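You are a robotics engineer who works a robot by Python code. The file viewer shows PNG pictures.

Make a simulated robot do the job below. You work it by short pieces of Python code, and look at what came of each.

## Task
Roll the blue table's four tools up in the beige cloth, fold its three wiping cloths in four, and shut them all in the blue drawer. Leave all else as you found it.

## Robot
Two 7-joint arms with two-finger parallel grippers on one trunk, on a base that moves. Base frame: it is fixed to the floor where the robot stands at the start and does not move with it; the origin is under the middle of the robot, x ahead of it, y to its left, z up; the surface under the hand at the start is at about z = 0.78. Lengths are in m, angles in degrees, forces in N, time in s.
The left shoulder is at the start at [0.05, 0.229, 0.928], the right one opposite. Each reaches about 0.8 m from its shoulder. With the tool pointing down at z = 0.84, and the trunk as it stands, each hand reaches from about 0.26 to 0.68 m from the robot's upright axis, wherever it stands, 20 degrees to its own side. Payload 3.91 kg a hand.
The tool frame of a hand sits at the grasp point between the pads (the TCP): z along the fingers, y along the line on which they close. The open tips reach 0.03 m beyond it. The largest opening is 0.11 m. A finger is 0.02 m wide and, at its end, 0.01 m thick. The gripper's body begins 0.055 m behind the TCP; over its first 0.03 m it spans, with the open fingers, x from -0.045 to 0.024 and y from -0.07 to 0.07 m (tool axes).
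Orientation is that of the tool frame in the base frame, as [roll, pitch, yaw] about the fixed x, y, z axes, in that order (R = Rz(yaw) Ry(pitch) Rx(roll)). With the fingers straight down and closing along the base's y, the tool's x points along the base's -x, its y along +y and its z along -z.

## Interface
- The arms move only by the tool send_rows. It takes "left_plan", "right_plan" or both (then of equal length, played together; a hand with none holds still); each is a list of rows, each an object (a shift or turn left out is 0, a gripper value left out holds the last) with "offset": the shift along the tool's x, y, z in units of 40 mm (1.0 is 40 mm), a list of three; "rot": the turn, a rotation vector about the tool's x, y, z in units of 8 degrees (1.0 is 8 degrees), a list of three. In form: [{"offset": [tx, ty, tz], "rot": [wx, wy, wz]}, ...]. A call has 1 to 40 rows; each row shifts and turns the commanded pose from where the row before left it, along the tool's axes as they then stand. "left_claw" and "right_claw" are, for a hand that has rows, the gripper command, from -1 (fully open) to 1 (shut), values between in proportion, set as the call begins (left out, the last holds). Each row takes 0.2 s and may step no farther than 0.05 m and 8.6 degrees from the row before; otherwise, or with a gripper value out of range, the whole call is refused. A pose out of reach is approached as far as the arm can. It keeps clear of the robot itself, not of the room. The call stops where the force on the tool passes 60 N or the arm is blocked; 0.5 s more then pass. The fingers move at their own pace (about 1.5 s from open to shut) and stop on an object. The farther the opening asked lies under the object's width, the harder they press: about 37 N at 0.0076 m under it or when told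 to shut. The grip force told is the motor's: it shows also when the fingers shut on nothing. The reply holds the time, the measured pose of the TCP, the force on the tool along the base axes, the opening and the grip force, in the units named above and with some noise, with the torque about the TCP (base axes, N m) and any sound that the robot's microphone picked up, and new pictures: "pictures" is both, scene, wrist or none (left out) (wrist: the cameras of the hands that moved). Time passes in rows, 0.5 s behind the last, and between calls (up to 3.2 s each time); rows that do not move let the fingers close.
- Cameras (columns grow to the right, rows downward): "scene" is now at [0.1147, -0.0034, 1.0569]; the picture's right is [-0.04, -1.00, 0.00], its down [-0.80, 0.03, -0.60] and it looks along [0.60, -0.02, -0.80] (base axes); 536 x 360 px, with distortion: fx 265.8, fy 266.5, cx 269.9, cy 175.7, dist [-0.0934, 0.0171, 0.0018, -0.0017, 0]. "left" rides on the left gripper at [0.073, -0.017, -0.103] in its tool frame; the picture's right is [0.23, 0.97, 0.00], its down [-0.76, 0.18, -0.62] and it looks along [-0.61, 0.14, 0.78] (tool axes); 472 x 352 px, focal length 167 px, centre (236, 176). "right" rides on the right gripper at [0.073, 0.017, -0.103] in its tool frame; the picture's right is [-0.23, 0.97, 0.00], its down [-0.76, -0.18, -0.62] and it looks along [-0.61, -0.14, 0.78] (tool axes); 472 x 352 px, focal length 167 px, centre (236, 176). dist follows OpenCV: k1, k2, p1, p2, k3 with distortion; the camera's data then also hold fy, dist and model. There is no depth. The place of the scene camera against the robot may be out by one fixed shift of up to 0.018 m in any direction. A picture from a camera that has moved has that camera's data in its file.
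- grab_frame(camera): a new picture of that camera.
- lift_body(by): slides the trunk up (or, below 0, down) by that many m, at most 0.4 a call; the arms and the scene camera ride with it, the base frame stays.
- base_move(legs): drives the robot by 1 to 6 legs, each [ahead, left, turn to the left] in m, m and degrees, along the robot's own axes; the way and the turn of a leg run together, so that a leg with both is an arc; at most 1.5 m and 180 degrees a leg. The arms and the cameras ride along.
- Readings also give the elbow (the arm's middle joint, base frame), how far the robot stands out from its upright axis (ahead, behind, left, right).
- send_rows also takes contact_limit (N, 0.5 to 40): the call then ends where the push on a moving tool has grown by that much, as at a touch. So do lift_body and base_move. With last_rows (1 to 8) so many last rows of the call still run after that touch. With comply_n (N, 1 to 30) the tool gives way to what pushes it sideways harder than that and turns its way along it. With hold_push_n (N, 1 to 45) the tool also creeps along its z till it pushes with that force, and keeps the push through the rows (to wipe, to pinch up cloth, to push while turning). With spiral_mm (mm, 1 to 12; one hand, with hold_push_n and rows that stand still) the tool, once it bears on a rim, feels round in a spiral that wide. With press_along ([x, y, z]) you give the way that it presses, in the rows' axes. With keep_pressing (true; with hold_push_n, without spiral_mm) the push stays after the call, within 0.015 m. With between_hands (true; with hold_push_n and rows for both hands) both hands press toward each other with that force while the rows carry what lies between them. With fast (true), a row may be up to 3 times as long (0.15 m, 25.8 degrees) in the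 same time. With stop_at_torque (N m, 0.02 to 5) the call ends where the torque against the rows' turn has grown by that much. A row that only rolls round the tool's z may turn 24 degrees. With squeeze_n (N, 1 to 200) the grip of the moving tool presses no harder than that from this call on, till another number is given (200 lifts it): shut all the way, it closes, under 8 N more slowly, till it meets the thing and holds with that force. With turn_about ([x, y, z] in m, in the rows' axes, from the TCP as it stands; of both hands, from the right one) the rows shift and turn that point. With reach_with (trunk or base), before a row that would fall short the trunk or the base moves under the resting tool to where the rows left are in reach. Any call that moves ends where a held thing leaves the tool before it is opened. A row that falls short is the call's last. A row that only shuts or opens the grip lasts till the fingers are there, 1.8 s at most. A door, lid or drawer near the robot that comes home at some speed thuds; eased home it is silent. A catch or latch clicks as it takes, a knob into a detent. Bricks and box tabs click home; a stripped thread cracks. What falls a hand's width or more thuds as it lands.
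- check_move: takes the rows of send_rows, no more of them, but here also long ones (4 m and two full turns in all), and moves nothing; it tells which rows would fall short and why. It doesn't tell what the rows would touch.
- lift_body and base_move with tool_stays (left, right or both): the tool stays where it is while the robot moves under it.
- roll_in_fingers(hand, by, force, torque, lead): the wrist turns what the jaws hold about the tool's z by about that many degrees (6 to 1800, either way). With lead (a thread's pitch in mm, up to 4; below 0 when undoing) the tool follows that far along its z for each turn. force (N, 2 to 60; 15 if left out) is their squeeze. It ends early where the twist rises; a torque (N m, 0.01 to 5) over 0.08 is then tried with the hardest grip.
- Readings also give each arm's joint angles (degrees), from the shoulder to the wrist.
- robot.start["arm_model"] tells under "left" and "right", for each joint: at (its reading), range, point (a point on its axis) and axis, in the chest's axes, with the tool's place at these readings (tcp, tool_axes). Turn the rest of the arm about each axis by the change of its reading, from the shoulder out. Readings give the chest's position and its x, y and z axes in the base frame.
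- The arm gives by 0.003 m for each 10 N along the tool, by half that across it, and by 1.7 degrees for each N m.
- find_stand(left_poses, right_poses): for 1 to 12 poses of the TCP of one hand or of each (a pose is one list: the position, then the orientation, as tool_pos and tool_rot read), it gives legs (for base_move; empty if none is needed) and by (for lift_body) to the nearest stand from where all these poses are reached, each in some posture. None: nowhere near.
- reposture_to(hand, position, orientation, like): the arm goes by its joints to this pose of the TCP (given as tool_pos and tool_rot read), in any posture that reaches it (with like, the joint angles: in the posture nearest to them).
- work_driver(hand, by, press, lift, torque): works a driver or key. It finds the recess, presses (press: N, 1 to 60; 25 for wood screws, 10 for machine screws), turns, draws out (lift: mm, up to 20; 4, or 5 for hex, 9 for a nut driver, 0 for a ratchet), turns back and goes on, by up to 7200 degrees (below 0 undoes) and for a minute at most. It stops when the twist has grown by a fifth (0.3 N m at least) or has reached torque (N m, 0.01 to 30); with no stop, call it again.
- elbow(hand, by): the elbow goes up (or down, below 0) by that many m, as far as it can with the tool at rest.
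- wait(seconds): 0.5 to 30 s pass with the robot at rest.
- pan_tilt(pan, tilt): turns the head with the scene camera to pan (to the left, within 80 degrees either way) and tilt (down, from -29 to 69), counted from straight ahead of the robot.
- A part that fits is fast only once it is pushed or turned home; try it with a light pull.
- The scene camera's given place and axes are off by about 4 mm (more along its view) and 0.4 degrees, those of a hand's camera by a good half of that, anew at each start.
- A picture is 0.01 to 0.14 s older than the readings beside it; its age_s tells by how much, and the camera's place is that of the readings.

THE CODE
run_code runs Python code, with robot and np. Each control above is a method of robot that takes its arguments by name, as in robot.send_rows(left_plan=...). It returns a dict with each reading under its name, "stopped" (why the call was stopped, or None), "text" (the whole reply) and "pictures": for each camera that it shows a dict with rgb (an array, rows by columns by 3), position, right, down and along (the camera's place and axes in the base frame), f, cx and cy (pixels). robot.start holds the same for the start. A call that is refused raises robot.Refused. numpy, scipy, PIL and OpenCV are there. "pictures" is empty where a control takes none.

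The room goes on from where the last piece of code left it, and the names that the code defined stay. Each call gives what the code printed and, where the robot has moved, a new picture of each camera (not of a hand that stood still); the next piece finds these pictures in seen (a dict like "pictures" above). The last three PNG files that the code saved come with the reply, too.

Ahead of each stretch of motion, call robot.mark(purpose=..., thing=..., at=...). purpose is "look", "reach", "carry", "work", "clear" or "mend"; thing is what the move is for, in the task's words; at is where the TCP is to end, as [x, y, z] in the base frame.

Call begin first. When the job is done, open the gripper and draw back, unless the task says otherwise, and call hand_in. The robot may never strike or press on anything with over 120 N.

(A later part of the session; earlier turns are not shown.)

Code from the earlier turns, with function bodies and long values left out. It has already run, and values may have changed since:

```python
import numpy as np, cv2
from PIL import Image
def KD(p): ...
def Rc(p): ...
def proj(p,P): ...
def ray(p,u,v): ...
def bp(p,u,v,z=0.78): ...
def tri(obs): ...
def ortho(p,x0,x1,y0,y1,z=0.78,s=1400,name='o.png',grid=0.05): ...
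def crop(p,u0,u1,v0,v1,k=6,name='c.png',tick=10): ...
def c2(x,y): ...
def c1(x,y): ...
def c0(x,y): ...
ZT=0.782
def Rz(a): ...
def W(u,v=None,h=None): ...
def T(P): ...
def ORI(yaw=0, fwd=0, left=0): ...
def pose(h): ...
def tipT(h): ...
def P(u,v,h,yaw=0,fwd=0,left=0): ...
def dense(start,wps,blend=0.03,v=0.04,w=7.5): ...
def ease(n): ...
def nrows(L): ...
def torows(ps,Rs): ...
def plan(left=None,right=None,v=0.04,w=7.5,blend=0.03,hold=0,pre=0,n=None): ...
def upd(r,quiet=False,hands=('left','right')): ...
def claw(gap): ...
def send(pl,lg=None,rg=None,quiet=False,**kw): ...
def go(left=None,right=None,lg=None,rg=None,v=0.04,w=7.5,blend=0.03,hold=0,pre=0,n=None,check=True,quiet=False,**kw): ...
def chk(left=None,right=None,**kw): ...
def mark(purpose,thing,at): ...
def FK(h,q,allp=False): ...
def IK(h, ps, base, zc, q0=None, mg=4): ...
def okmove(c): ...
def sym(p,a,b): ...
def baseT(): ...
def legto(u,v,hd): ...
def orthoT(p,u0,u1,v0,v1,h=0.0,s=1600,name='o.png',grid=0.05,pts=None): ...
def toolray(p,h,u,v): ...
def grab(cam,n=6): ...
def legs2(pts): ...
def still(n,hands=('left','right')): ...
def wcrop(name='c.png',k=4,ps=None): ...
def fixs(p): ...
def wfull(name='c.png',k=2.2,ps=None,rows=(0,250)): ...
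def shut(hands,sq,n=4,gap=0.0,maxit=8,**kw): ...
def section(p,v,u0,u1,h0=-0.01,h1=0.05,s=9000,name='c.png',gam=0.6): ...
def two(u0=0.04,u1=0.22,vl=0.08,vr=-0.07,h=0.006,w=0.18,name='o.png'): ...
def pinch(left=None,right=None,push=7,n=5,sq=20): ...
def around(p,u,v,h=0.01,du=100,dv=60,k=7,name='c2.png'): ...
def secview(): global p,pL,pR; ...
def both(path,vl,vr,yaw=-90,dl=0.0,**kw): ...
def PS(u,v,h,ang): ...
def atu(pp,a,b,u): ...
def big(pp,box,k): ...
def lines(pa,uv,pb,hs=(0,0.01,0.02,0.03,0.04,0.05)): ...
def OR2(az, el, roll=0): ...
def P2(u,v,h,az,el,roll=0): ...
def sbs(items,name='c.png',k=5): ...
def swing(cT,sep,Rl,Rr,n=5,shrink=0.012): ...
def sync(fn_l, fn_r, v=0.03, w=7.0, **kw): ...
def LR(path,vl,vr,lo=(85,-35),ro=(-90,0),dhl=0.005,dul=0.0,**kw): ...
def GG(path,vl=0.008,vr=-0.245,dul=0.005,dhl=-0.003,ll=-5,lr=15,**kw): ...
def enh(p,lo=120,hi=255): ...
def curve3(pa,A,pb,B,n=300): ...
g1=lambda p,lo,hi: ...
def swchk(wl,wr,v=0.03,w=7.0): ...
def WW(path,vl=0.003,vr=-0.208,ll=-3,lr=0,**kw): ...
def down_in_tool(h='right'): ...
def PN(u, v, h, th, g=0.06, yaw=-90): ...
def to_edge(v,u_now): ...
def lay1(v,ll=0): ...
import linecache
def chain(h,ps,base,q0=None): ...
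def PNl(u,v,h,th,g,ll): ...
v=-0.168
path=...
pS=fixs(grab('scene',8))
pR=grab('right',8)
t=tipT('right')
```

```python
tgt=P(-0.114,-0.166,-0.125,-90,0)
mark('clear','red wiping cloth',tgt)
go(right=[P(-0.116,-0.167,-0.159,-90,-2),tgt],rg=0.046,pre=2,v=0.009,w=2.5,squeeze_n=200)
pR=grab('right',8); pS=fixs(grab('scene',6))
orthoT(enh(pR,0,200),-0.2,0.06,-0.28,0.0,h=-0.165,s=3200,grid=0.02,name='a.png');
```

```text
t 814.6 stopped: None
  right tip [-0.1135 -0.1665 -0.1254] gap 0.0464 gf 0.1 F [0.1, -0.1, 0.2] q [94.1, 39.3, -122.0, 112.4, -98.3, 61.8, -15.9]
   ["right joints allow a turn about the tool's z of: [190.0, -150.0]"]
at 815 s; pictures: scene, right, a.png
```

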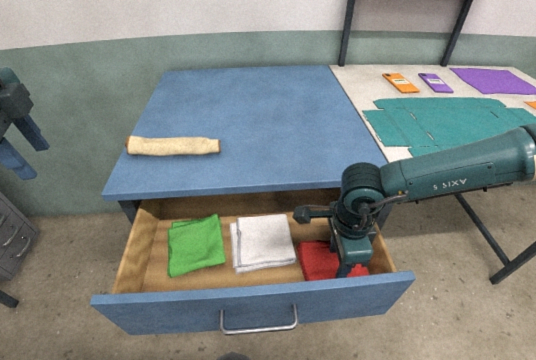

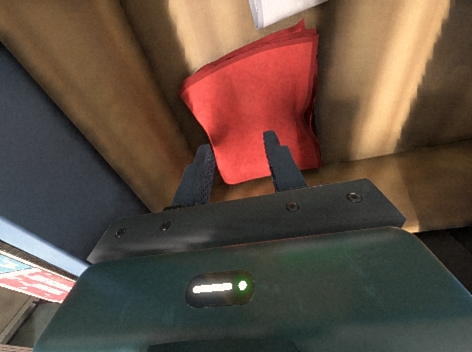

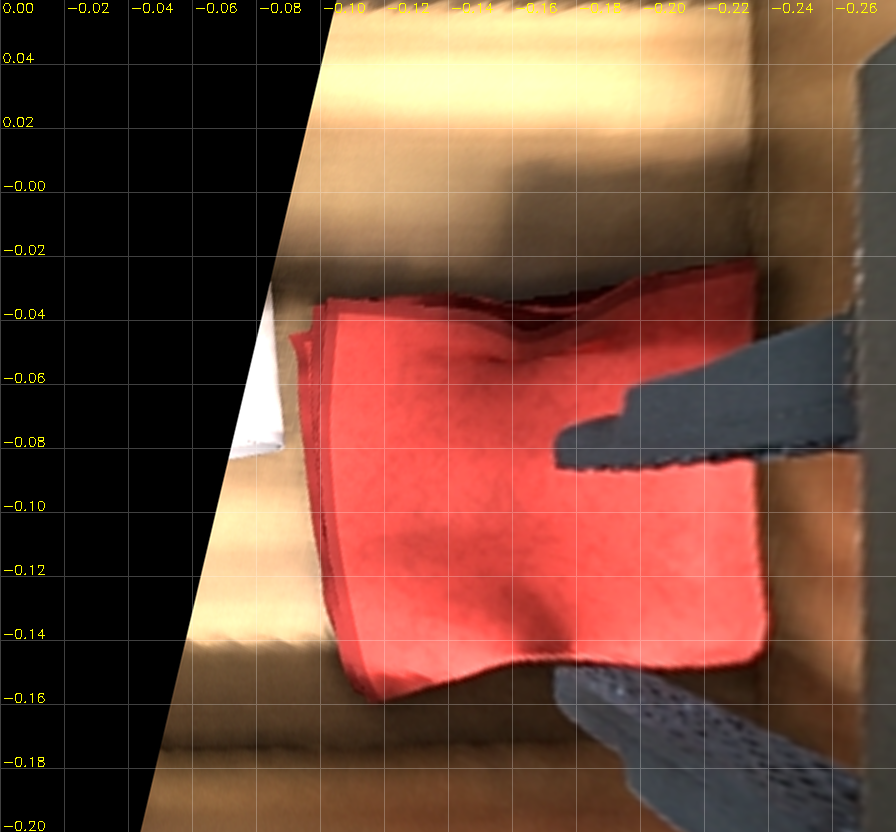

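```python
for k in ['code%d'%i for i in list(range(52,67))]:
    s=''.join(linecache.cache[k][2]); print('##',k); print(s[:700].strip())
for b in [(-0.502,-0.006,0),(-0.46,0.05,0),(-0.45,0.09,0)]:
    print(b)
    chain('left',[P(0.135,0.27,0.05,-93,0),P(0.135,0.27,0.003,-93,0),P(-0.1,0.127,0.06,-90,5),P(-0.116,0.127,-0.168,-90,0)],b)
    chain('right',[P(0.12,0.083,0.05,-93,0),P(0.12,0.083,0.003,-93,0),P(-0.1,-0.06,0.06,-90,5),P(-0.116,-0.06,-0.168,-90,0)],b)
```

```text
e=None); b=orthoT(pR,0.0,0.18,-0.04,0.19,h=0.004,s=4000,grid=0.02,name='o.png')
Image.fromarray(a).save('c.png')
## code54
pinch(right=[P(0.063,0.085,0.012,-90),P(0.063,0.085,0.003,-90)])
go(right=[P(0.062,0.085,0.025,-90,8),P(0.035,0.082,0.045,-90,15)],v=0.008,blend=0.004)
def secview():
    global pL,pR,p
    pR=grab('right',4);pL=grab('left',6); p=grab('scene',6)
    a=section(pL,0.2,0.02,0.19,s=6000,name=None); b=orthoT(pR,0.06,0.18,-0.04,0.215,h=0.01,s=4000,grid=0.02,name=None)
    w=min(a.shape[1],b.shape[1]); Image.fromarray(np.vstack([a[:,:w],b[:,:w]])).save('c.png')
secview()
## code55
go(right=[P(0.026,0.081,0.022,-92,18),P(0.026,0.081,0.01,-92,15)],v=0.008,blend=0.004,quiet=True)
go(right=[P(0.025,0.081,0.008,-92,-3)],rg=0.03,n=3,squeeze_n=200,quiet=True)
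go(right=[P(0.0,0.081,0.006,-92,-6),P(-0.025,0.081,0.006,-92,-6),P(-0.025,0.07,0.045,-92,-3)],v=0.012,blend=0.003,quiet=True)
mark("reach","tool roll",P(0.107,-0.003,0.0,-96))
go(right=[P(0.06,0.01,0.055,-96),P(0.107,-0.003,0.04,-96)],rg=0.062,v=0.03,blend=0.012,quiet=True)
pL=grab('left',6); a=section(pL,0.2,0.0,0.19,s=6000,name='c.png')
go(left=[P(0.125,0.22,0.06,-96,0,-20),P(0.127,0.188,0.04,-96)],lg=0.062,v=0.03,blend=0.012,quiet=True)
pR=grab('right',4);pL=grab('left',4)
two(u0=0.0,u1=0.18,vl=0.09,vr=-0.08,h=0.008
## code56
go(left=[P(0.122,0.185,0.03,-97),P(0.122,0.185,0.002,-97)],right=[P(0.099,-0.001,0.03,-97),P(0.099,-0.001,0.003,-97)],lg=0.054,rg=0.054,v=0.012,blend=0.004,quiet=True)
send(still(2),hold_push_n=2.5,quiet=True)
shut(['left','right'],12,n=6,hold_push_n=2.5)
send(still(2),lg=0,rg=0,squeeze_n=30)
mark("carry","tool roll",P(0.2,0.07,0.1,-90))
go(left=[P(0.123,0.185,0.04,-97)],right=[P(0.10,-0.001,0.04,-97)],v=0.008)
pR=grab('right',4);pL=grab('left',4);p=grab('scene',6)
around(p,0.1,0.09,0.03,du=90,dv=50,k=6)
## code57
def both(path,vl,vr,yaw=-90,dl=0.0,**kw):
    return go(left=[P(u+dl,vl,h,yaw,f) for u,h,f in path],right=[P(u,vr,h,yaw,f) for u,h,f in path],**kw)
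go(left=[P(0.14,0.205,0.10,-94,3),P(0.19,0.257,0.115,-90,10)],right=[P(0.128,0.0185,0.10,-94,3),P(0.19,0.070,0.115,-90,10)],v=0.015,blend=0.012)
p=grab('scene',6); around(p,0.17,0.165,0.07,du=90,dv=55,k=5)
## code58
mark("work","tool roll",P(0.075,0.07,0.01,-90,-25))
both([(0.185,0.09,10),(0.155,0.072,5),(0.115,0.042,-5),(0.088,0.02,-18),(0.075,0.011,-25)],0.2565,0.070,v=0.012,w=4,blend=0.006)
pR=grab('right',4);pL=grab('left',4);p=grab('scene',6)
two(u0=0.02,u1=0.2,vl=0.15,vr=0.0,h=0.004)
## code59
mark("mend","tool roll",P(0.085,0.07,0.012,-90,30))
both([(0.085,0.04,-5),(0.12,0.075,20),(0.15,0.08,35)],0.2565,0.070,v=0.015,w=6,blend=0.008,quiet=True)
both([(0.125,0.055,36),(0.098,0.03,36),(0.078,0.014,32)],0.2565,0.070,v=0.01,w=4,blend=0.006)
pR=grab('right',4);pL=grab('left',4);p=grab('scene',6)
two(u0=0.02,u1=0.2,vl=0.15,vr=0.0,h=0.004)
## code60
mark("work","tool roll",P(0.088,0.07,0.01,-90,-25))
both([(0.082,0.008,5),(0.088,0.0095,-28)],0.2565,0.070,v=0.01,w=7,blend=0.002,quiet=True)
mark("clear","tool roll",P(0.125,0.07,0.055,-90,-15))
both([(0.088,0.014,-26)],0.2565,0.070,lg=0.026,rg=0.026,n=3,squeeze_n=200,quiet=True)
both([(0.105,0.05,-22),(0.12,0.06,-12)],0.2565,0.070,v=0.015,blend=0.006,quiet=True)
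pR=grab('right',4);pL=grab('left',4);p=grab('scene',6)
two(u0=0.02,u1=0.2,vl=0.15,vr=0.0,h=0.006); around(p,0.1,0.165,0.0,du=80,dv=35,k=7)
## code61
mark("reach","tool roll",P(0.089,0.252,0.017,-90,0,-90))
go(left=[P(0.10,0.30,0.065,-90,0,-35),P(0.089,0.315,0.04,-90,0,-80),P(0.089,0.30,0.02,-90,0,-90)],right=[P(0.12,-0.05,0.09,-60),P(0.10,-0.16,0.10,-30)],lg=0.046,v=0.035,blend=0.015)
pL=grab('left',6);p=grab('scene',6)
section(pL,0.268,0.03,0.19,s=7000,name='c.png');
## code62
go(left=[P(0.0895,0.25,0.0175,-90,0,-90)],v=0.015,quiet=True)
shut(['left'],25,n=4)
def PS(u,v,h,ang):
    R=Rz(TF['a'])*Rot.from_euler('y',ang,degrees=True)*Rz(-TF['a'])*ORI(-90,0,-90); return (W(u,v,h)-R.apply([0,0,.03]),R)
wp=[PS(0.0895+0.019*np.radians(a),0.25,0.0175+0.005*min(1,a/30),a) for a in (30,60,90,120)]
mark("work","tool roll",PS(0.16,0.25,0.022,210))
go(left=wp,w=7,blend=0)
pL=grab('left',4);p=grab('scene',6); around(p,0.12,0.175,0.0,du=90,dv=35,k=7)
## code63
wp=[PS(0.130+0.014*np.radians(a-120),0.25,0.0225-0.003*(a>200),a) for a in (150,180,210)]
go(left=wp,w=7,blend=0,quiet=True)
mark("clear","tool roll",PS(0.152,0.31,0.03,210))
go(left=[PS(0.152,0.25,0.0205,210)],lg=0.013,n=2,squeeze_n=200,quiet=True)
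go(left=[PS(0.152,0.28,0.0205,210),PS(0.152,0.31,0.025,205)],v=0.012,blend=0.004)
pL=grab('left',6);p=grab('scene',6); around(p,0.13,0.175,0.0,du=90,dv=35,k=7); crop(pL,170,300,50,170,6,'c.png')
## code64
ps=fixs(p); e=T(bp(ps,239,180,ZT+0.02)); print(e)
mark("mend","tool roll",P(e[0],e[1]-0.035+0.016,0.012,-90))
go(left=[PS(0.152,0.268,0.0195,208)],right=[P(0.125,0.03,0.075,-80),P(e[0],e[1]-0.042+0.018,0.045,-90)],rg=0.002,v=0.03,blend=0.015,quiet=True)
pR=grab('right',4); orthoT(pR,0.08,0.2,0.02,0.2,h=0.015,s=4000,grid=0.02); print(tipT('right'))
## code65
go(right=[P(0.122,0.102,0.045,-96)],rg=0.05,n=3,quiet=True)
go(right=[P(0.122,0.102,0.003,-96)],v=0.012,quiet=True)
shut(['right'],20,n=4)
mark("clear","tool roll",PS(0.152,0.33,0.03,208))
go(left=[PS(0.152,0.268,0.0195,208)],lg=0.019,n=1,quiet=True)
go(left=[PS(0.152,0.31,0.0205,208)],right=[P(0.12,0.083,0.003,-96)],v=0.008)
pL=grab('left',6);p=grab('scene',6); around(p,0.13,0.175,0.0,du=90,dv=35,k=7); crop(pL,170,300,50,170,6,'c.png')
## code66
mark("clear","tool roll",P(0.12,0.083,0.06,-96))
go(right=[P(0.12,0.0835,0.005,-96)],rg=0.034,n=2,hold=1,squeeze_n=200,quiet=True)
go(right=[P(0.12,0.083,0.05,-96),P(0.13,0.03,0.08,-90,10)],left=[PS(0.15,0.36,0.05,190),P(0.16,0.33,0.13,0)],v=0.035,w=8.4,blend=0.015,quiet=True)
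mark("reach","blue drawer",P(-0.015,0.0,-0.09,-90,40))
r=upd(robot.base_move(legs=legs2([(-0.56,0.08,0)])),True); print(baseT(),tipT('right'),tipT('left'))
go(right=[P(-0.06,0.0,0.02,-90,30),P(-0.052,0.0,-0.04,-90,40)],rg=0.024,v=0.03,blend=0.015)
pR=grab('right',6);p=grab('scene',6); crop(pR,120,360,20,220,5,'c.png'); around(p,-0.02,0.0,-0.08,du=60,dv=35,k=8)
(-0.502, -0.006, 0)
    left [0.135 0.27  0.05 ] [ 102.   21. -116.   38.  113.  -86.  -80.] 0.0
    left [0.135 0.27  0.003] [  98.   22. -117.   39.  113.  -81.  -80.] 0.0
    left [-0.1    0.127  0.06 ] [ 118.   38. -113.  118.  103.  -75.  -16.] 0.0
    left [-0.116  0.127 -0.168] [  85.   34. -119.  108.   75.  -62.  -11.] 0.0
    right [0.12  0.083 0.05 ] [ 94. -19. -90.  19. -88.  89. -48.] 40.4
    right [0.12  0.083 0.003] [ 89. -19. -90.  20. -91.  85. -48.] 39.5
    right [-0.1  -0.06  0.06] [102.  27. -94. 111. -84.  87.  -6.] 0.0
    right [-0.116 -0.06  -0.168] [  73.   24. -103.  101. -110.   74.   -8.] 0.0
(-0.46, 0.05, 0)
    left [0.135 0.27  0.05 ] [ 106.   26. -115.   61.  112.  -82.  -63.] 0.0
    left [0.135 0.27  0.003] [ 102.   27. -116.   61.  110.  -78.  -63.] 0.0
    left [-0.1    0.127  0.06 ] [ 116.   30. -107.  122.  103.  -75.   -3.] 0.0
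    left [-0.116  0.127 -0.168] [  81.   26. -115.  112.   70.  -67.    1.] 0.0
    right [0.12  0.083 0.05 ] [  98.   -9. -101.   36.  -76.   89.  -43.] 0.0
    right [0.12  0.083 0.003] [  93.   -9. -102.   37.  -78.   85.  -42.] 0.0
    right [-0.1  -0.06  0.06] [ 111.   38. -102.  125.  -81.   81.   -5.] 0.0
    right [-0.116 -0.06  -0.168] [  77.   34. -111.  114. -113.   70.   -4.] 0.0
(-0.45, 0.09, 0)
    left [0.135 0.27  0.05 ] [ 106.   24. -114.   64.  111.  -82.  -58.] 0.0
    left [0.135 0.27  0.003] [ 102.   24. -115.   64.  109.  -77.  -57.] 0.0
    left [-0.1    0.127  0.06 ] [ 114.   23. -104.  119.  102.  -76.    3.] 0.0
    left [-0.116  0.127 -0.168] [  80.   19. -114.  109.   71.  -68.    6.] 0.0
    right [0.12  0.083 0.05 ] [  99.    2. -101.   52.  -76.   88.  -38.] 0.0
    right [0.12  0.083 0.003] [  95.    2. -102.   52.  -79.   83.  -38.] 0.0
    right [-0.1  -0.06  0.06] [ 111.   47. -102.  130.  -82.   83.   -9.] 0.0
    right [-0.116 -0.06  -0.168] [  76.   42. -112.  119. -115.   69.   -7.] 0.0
at 815 s; pictures: none, as the robot has not moved
```

```python
mark('clear','red wiping cloth',P(-0.06,-0.10,0.09,-90,3))
go(right=[P(-0.102,-0.16,-0.04,-90,0),P(-0.092,-0.14,0.045,-90,2),P(-0.05,-0.08,0.09,-92,3)],rg=0.06,v=0.035,blend=0.03,quiet=True)
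mark('reach','tool roll',P(0.12,0.083,0.003,-94))
r=upd(robot.base_move(legs=legs2([(-0.455,0.075,0)])),True); print(baseT(),tipT('right'),tipT('left'))
pS=fixs(grab('scene',8))
orthoT(pS,-0.04,0.25,0.0,0.34,h=0.02,s=3000,grid=0.02,name='a.png');
print([T(bp(pS,*a,ZT)).round(3) for a in [(150,195),(250,193)]])
```

```text
[-0.4569  0.0776 -0.2   ] [-0.0061 -0.0014  0.0907] [0.0062 0.4127 0.119 ]
[array([0.029, 0.274, 0.   ]), array([0.021, 0.082, 0.   ])]
at 819 s; pictures: scene, right, left, a.png
```

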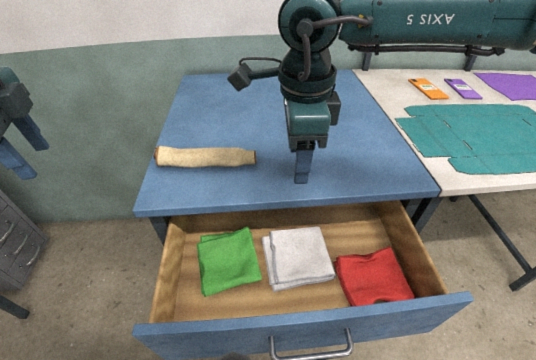

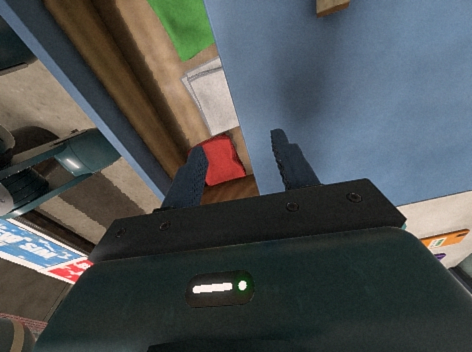

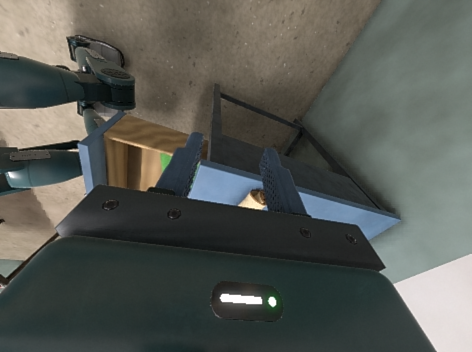

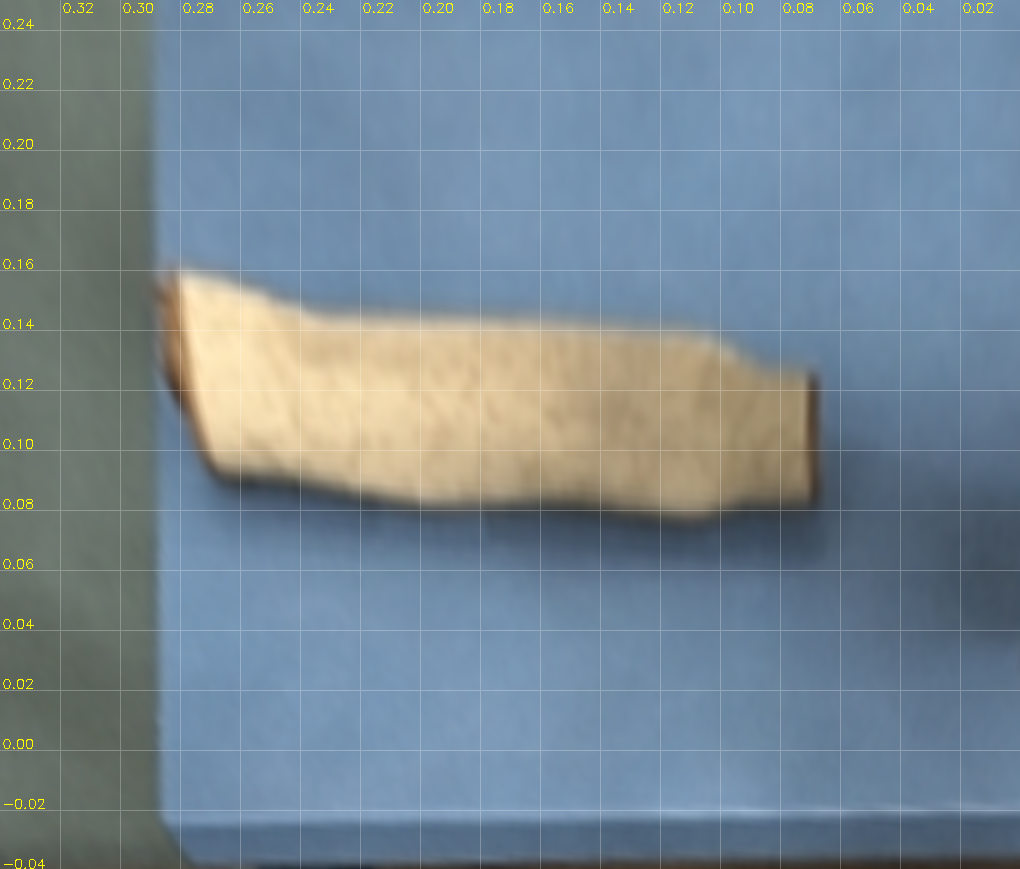

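```python
go(left=[P(0.10,0.33,0.09,-90,2),P(0.128,0.28,0.062,-95,0)],right=[P(0.08,0.06,0.075,-94,1),P(0.112,0.082,0.056,-95,0)],lg=0.062,rg=0.06,v=0.03,blend=0.02)
pS=fixs(grab('scene',6)); pL=grab('left',8); pR=grab('right',8)
two(u0=0.04,u1=0.2,vl=0.16,vr=0.02,h=0.018,w=0.16,name='a.png')
crop(enh(pL,20,255),180,310,70,190,8,'b.png')
print(T(bp(pR,300,100,ZT)))
```

```text
t 820.9 stopped: None
  left tip [0.1284 0.28   0.0623] gap 0.0616 gf 0.0 F [0.6, -0.6, -0.2] q [108.9, 26.6, -116.1, 65.1, 112.7, -82.0, -61.7]
  right tip [0.1119 0.0818 0.056 ] gap 0.0594 gf 0.0 F [-0.3, -0.2, 0.0] q [101.4, -0.8, -104.6, 49.9, -71.9, 86.4, -36.9]
   ["left joints allow a turn about the tool's z of: [110.0, -240.0]", "right joints allow a turn about the tool's z of: [220.0, -130.0]"]
[0.1847 0.0874 0.    ]
at 821 s; pictures: scene, right, left, a.png, b.png
```

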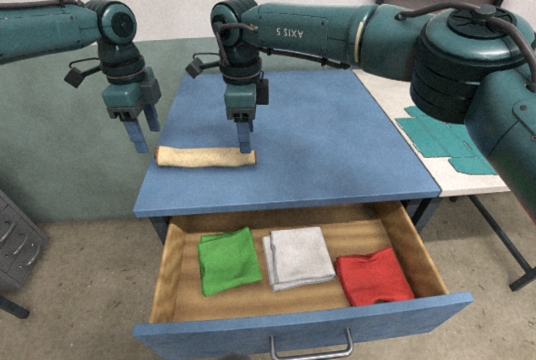

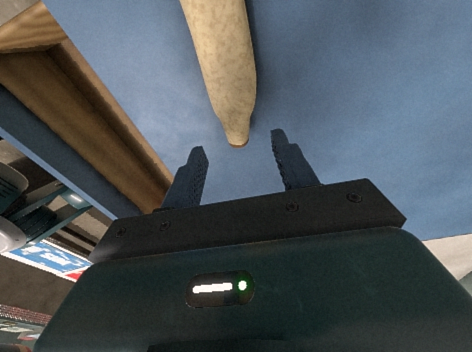

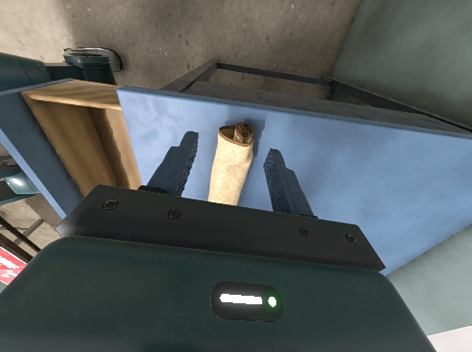

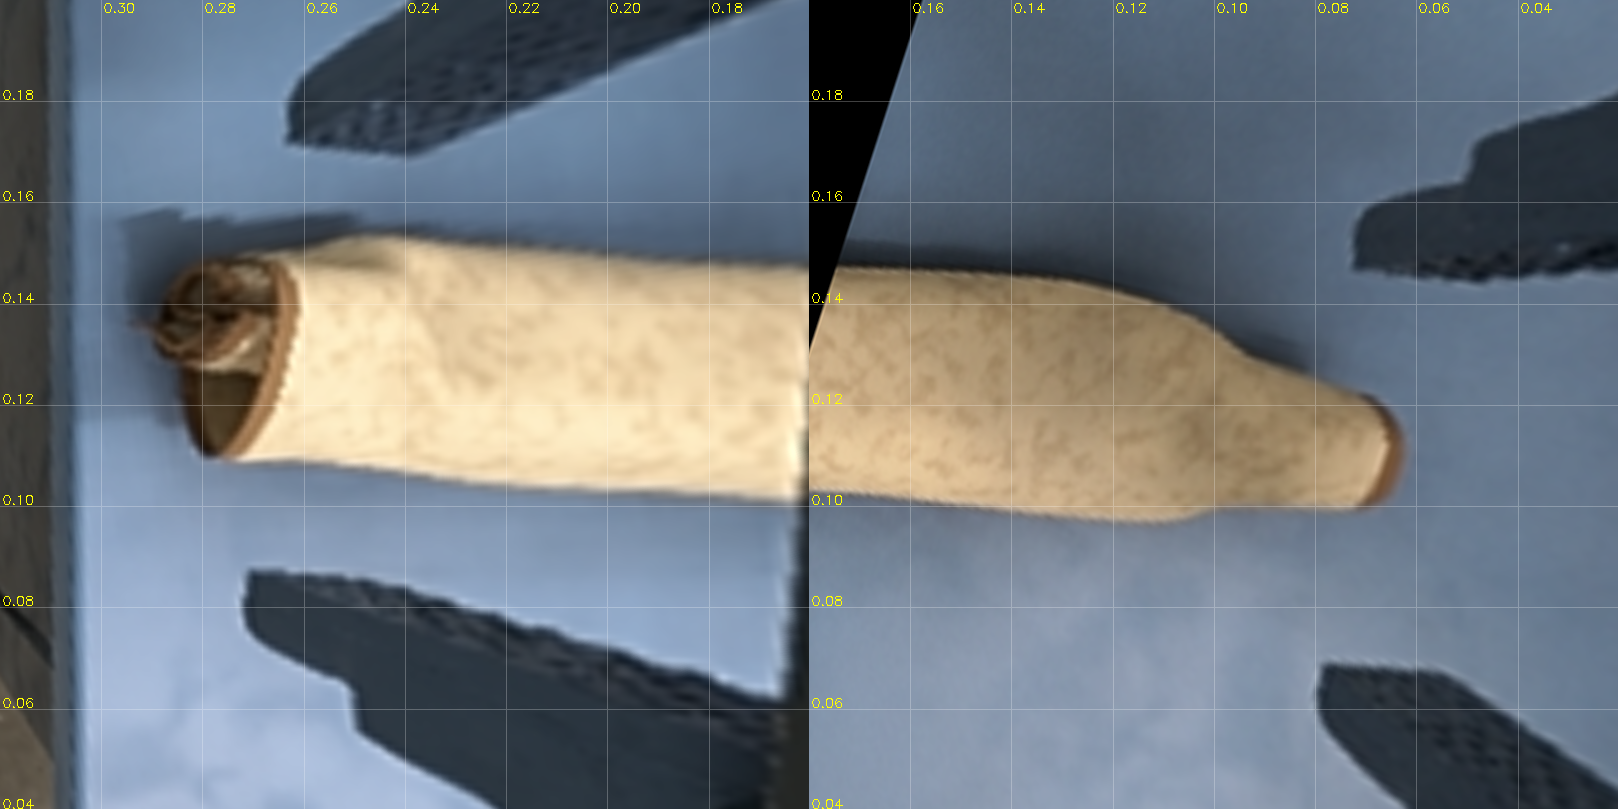

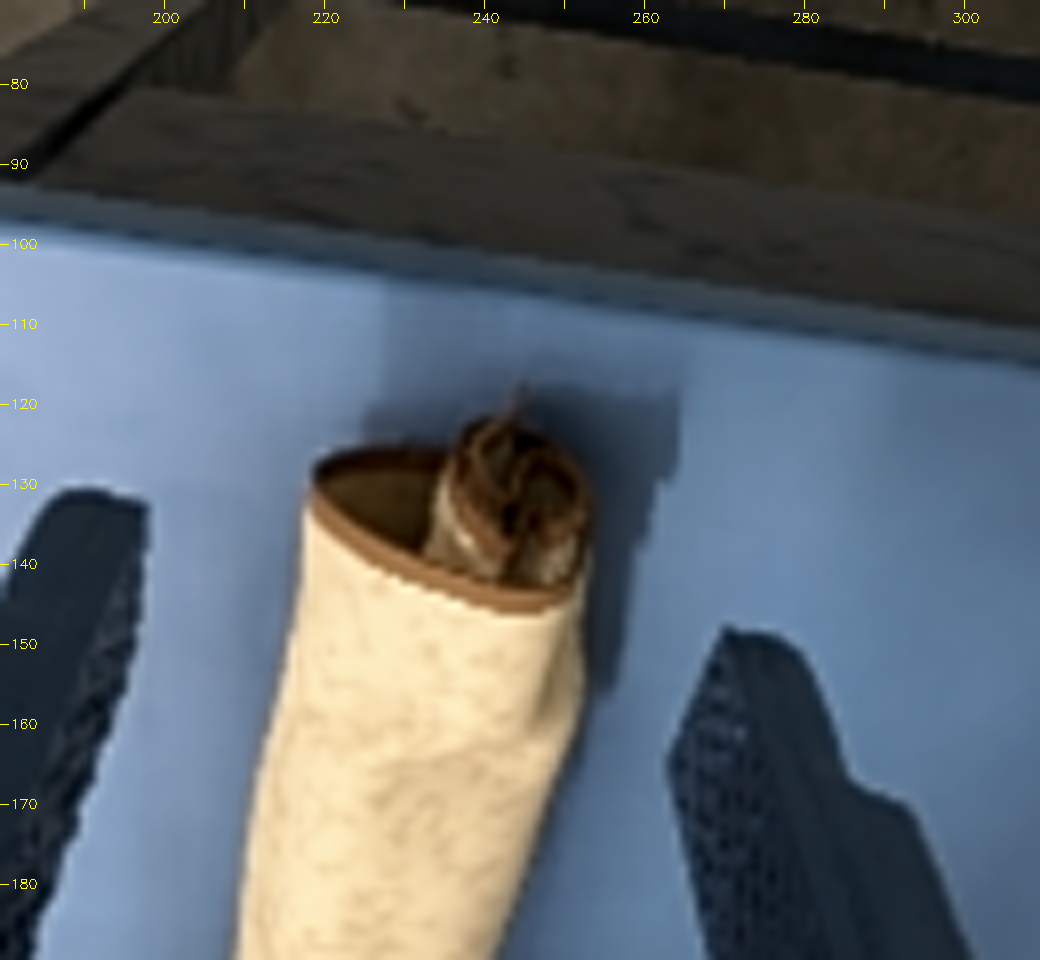

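```python
go(left=[P(0.131,0.267,0.035,-95),P(0.131,0.267,0.002,-95)],right=[P(0.113,0.083,0.035,-95),P(0.113,0.083,0.003,-95)],lg=0.057,rg=0.05,v=0.013,blend=0.006,quiet=True,contact_limit=8)
send(still(2),hold_push_n=2.5,quiet=True)
shut(['left','right'],12,n=6,hold_push_n=2.5)
send(still(2),lg=0,rg=0,squeeze_n=30)
mark("carry","tool roll",P(-0.116,-0.06,-0.168,-90))
go(left=[P(0.13,0.267,0.04,-95)],right=[P(0.112,0.083,0.04,-95)],v=0.008)
pR=grab('right',6);pL=grab('left',6);pS=fixs(grab('scene',6))
around(pS,0.12,0.175,0.03,du=90,dv=50,k=6); wcrop('w.png')
```

```text
shut [('left', 0.0072, 22.8, array([ 0.1308,  0.2666, -0.0001]), [1.5, -0.9, 2.3]), ('right', 0.0076, 14.1, array([0.113 , 0.0837, 0.0008]), [-0.4, 0.5, 2.9])]
t 830.0 stopped: None
  left tip [ 0.131   0.2666 -0.0001] gap 0.0068 gf 31.4 F [1.4, -0.6, 4.1] q [102.8, 24.9, -117.4, 65.0, 110.5, -75.3, -59.9]
  right tip [0.1126 0.0842 0.0015] gap 0.0065 gf 29.2 F [-0.4, 0.3, 1.7] q [96.2, -1.1, -106.3, 49.9, -74.3, 81.4, -36.2]
   ["left joints allow a turn about the tool's z of: [110.0, -240.0]", "right joints allow a turn about the tool's z of: [210.0, -130.0]"]
t 832.5 stopped: None
  left tip [0.13   0.2668 0.0389] gap 0.0068 gf 30.6 F [0.1, -1.4, -0.7] q [105.9, 24.9, -115.4, 64.4, 111.3, -80.6, -60.3]
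  right tip [0.1115 0.0815 0.0387] gap 0.0065 gf 28.3 F [0.3, 0.8, 0.1] q [99.7, -0.7, -104.7, 50.1, -73.0, 85.2, -36.2]
   ["left joints allow a turn about the tool's z of: [110.0, -240.0]", "right joints allow a turn about the tool's z of: [210.0, -130.0]"]
at 836 s; pictures: scene, right, left, c2.png, w.png
```

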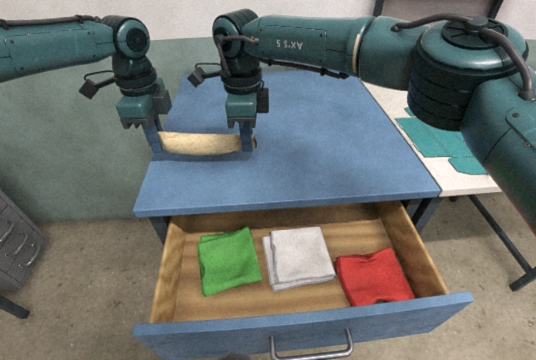

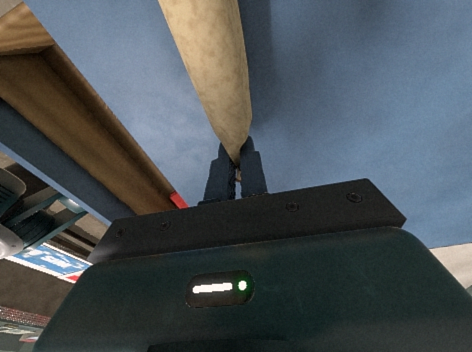

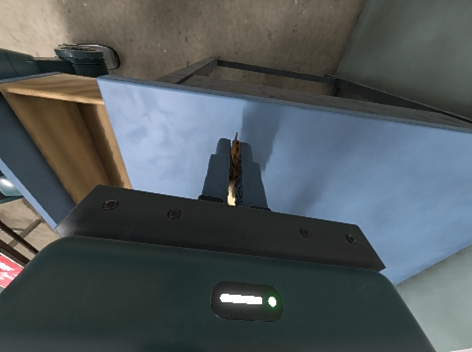

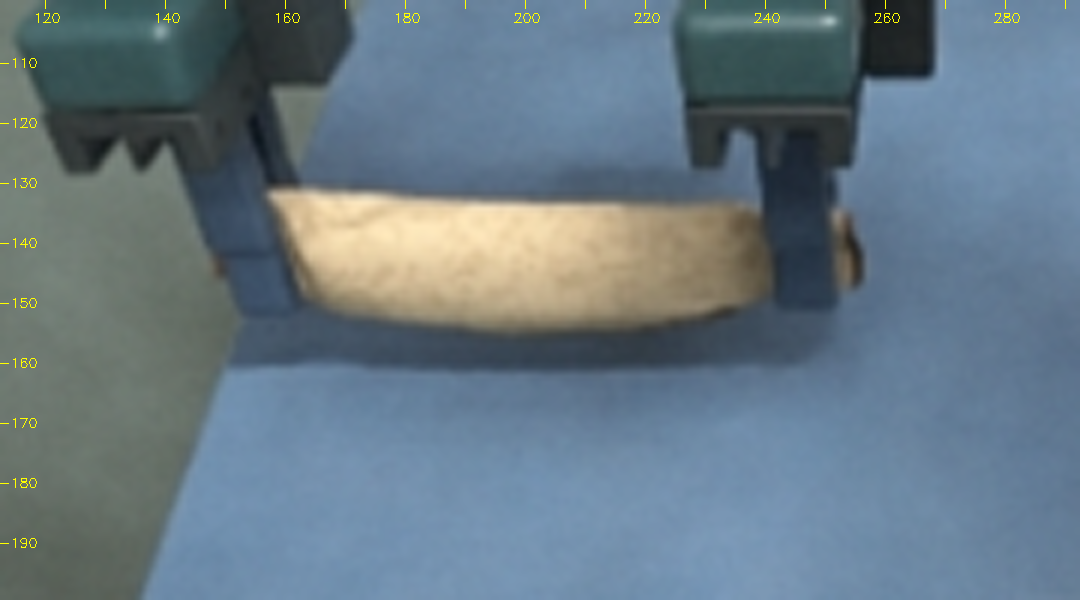

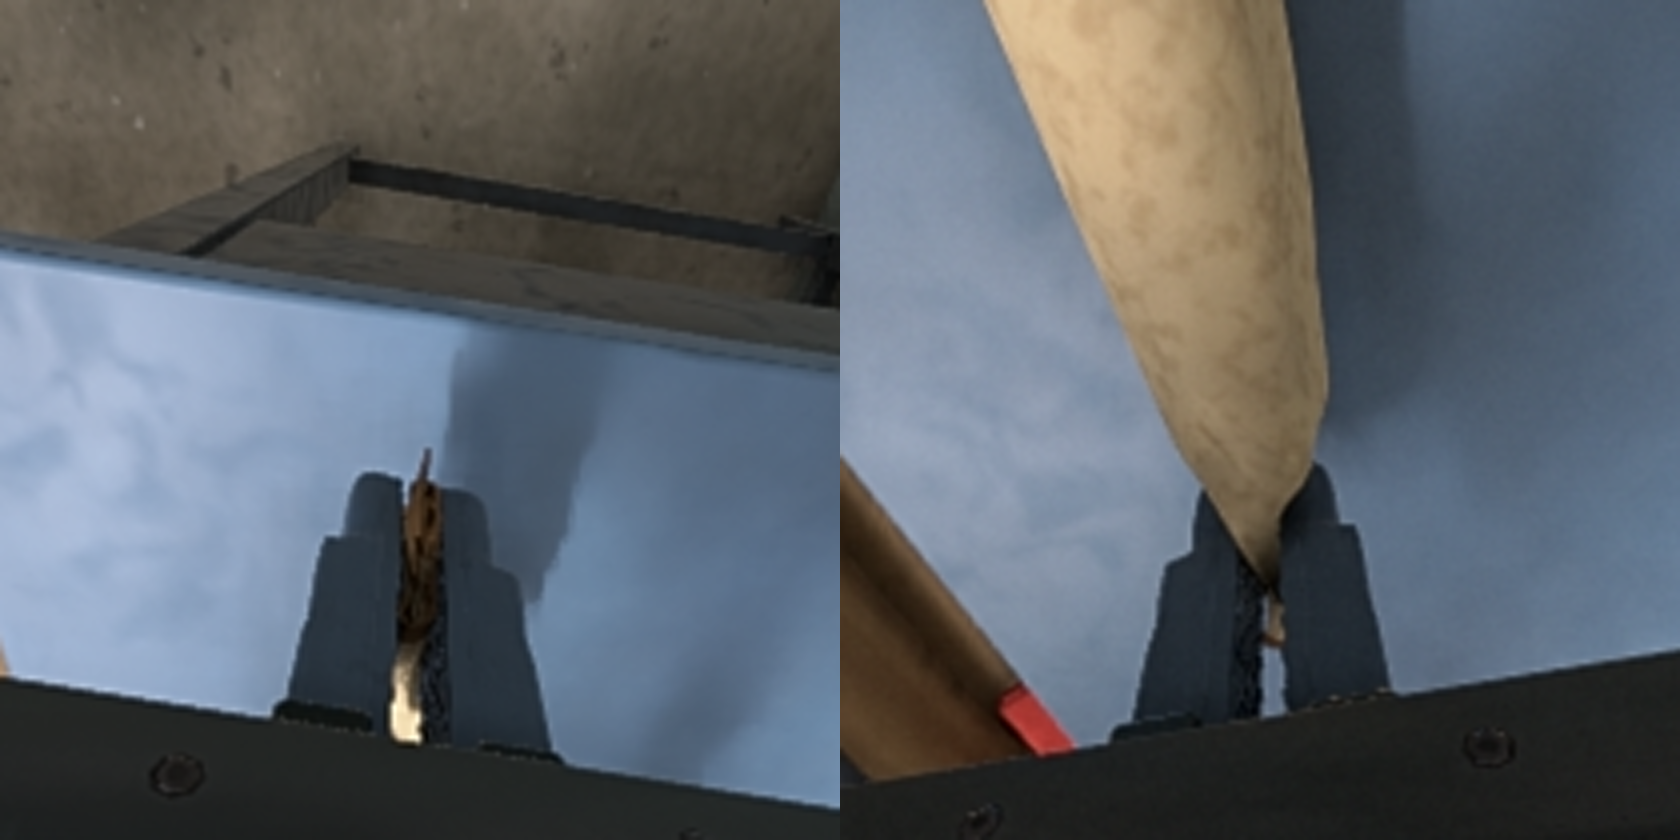

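```python
wl=[P(0.11,0.258,0.06,-94.5),P(0.0,0.19,0.068,-92),P(-0.075,0.14,0.052,-90.5),P(-0.098,0.127,0.01,-90),P(-0.10,0.127,-0.03,-90)]
wr=[P(0.094,0.0728,0.06,-94.5),P(-0.007,0.0043,0.068,-92),P(-0.077,-0.0458,0.052,-90.5),P(-0.098,-0.0588,0.01,-90),P(-0.10,-0.0588,-0.03,-90)]
sync(wl,wr,v=0.018,w=4)
pR=grab('right',6);pL=grab('left',6);pS=fixs(grab('scene',6))
a=orthoT(pL,-0.24,0.06,-0.02,0.3,h=-0.022,s=2400,grid=0.02,name=None); b=orthoT(pR,-0.24,0.06,-0.22,0.1,h=-0.022,s=2400,grid=0.02,name=None); Image.fromarray(np.hstack([a,b])).save('a.png')
a=orthoT(pL,-0.24,0.06,-0.02,0.3,h=-0.172,s=2400,grid=0.02,name=None); b=orthoT(pR,-0.24,0.06,-0.22,0.1,h=-0.172,s=2400,grid=0.02,name=None); Image.fromarray(np.hstack([a,b])).save('b.png')
```

```text
t 840.5 stopped: None
  left tip [-0.1014  0.1276 -0.0295] gap 0.0068 gf 30.7 F [-0.1, -3.1, -0.9] q [111.7, 19.2, -120.5, 116.5, 100.0, -61.3, -1.0]
  right tip [-0.0992 -0.0589 -0.0307] gap 0.0065 gf 29.1 F [0.7, 2.3, 0.4] q [103.9, 39.9, -114.1, 123.8, -89.8, 71.6, -8.7]
   ["left joints allow a turn about the tool's z of: [170.0, -190.0]", "right joints allow a turn about the tool's z of: [180.0, -160.0]"]
at 841 s; pictures: scene, right, left, a.png, b.png
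```

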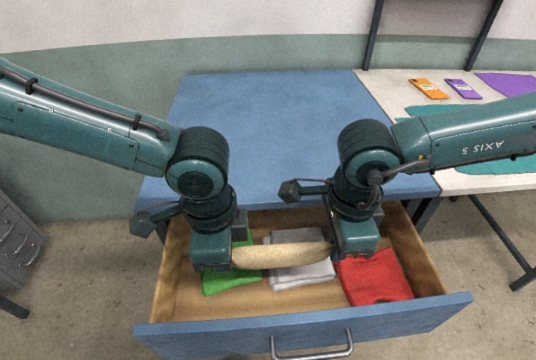

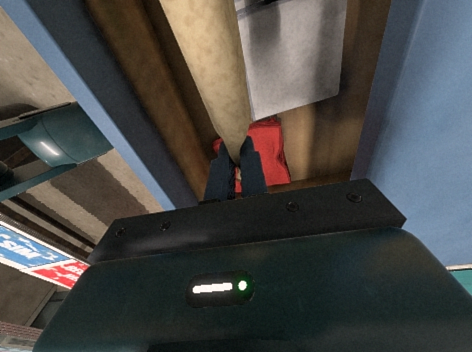

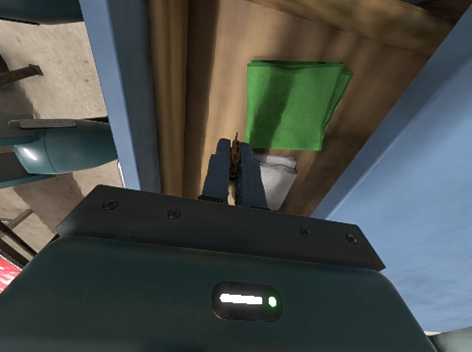

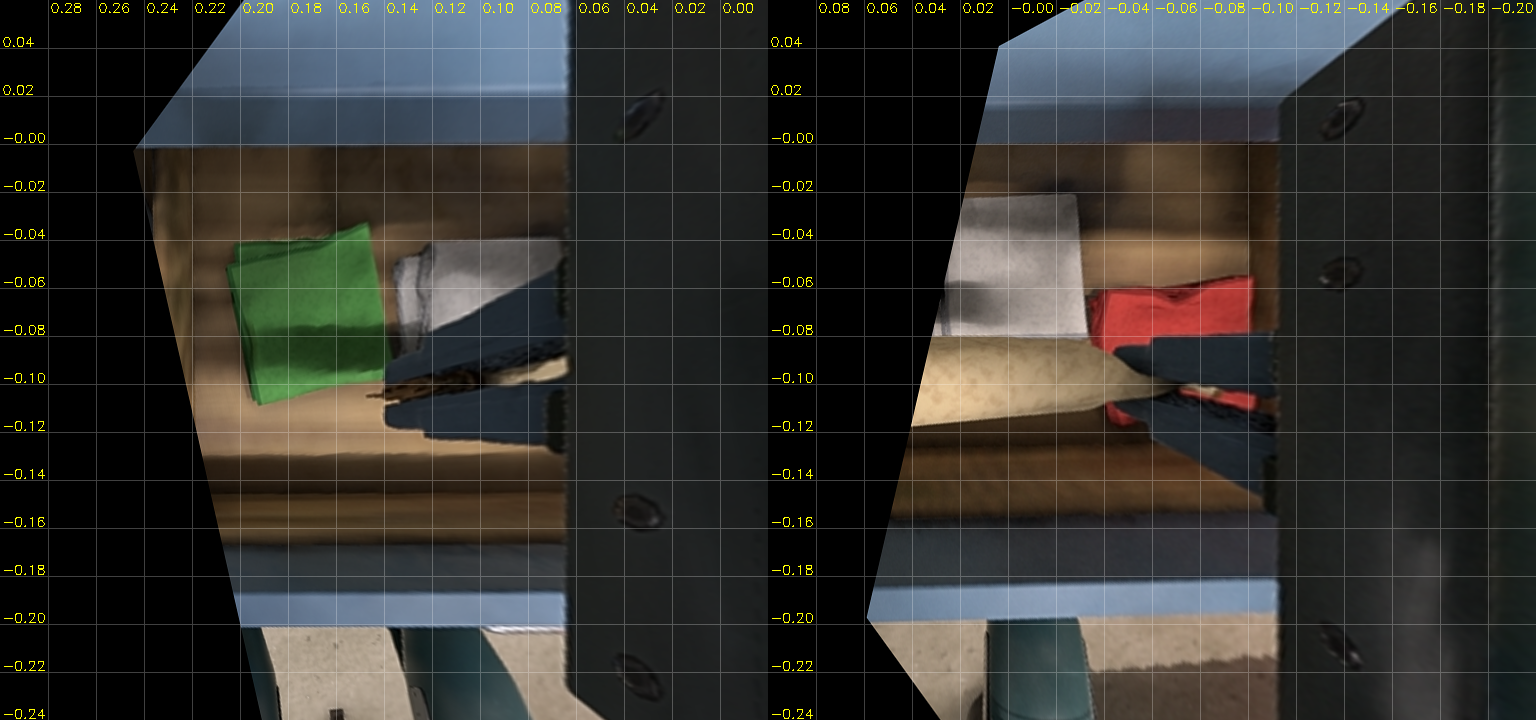

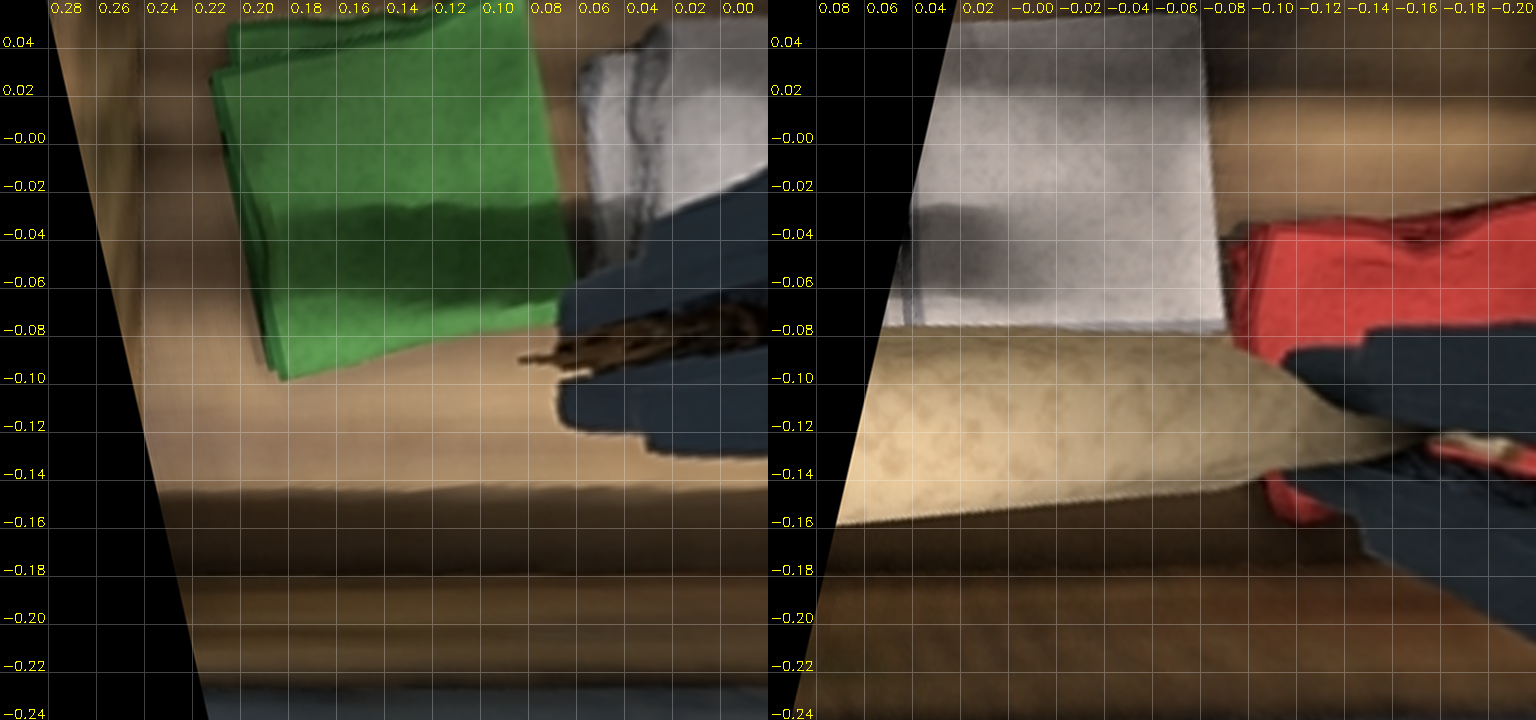

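```python
wl=[P(-0.108,0.1265,-0.09,-90,-1),P(-0.118,0.1265,-0.14,-90,-4),P(-0.121,0.1265,-0.158,-90,-4)]
wr=[P(-0.108,-0.058,-0.09,-90,-1),P(-0.118,-0.058,-0.14,-90,-4),P(-0.121,-0.058,-0.158,-90,-4)]
sync(wl,wr,v=0.014,w=4)
sync([P(-0.122,0.126,-0.1715,-90,-4)],[P(-0.122,-0.0575,-0.1705,-90,-4)],v=0.004,w=4,contact_limit=5)
pR=grab('right',6);pL=grab('left',6);pS=fixs(grab('scene',6))
wfull('w.png',ps=(enh(pL,0,200),enh(pR,0,200)))
```

```text
t 843.4 stopped: None
  left tip [-0.1198  0.1272 -0.1586] gap 0.0065 gf 31.0 F [0.3, -1.1, -0.5] q [93.7, 14.7, -127.7, 108.4, 85.8, -53.9, 2.9]
  right tip [-0.1204 -0.0589 -0.1568] gap 0.0065 gf 28.8 F [-0.5, 0.4, 0.5] q [88.4, 34.8, -122.5, 115.7, -102.6, 61.3, -6.8]
   ["left joints allow a turn about the tool's z of: [170.0, -170.0]", "right joints allow a turn about the tool's z of: [180.0, -160.0]"]
t 844.9 stopped: None
  left tip [-0.1217  0.1261 -0.1714] gap 0.0065 gf 30.7 F [0.6, -0.7, 0.0] q [92.0, 14.0, -128.4, 107.2, 84.2, -53.1, 3.5]
  right tip [-0.1222 -0.0579 -0.1706] gap 0.0065 gf 28.2 F [0.1, -0.2, 1.1] q [86.5, 34.0, -123.1, 114.4, -104.3, 60.3, -6.3]
   ["left joints allow a turn about the tool's z of: [170.0, -170.0]", "right joints allow a turn about the tool's z of: [180.0, -170.0]"]
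at 845 s; pictures: scene, right, left, w.png
```

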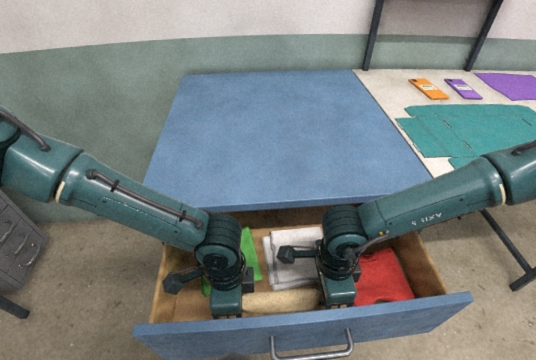

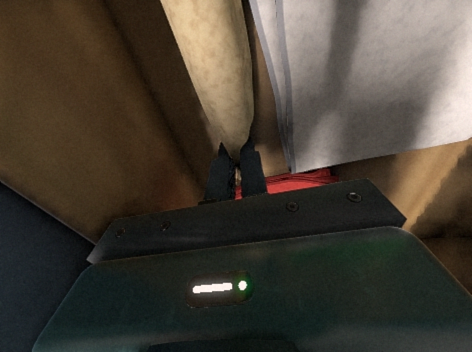

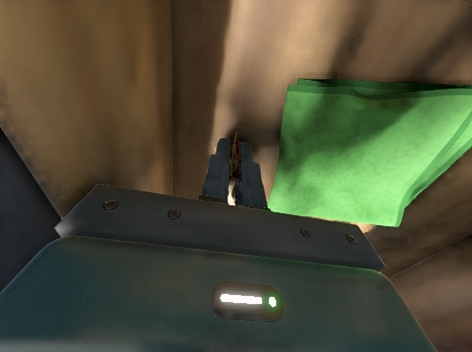

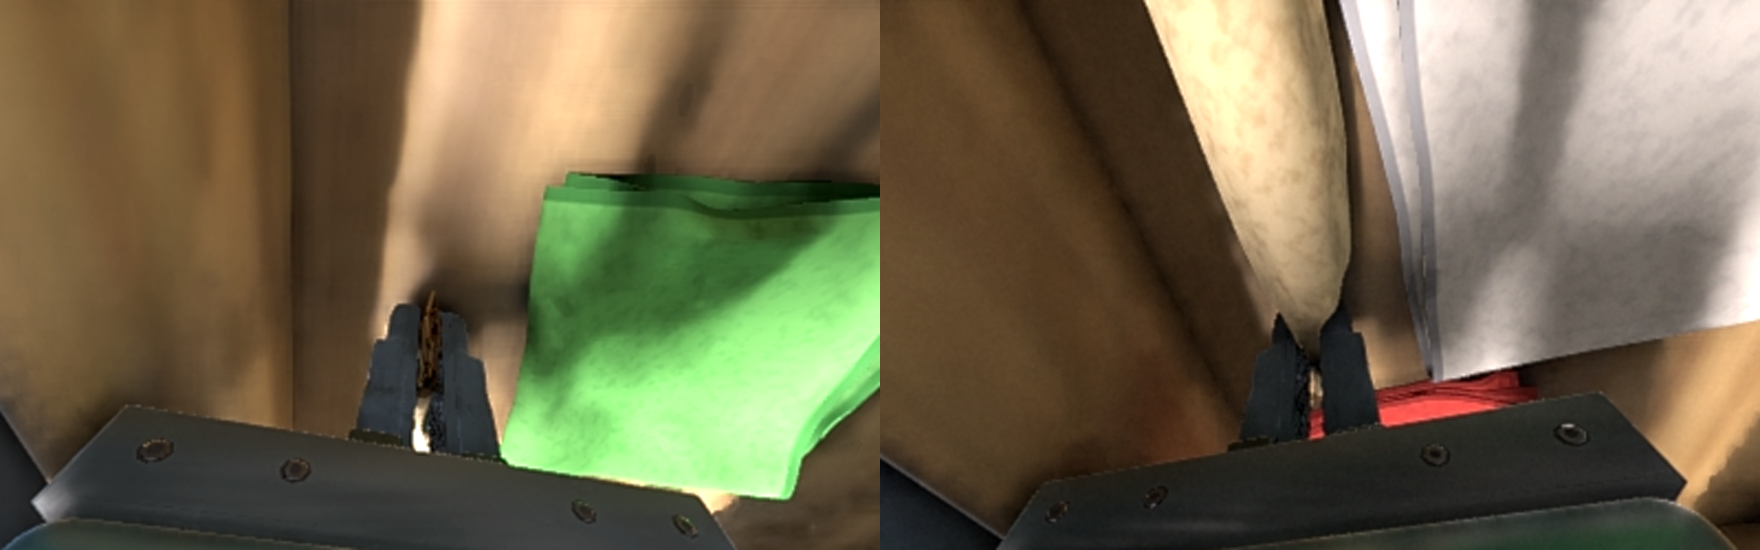

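```python
mark('clear','tool roll',P(-0.10,-0.058,0.06,-90,0))
sync([P(-0.122,0.126,-0.1695,-90,-4)],[P(-0.122,-0.0575,-0.169,-90,-4)],lg=0.044,rg=0.04,squeeze_n=200,quiet=True)
sync([P(-0.122,0.128,-0.16,-90,-4),P(-0.118,0.13,-0.115,-90,-3)],[P(-0.122,-0.06,-0.16,-90,-4),P(-0.118,-0.064,-0.115,-90,-3)],v=0.009,lg=0.054,rg=0.05)
pR=grab('right',8);pL=grab('left',8);pS=fixs(grab('scene',6))
wfull('w.png',ps=(enh(pL,0,200),enh(pR,0,200))); crop(enh(pL,0,200),180,300,80,200,8,'b.png')
```

```text
t 848.3 stopped: None
  left tip [-0.1183  0.1296 -0.1148] gap 0.0536 gf 0.1 F [0.7, -0.5, -0.2] q [100.0, 17.2, -125.1, 113.6, 89.5, -56.6, 3.0]
  right tip [-0.1182 -0.0636 -0.1148] gap 0.0497 gf 0.1 F [-0.1, -0.4, 0.5] q [93.7, 38.1, -119.8, 120.7, -98.9, 65.5, -7.2]
   ["left joints allow a turn about the tool's z of: [170.0, -170.0]", "right joints allow a turn about the tool's z of: [180.0, -160.0]"]
at 848 s; pictures: scene, right, left, w.png, b.png
```

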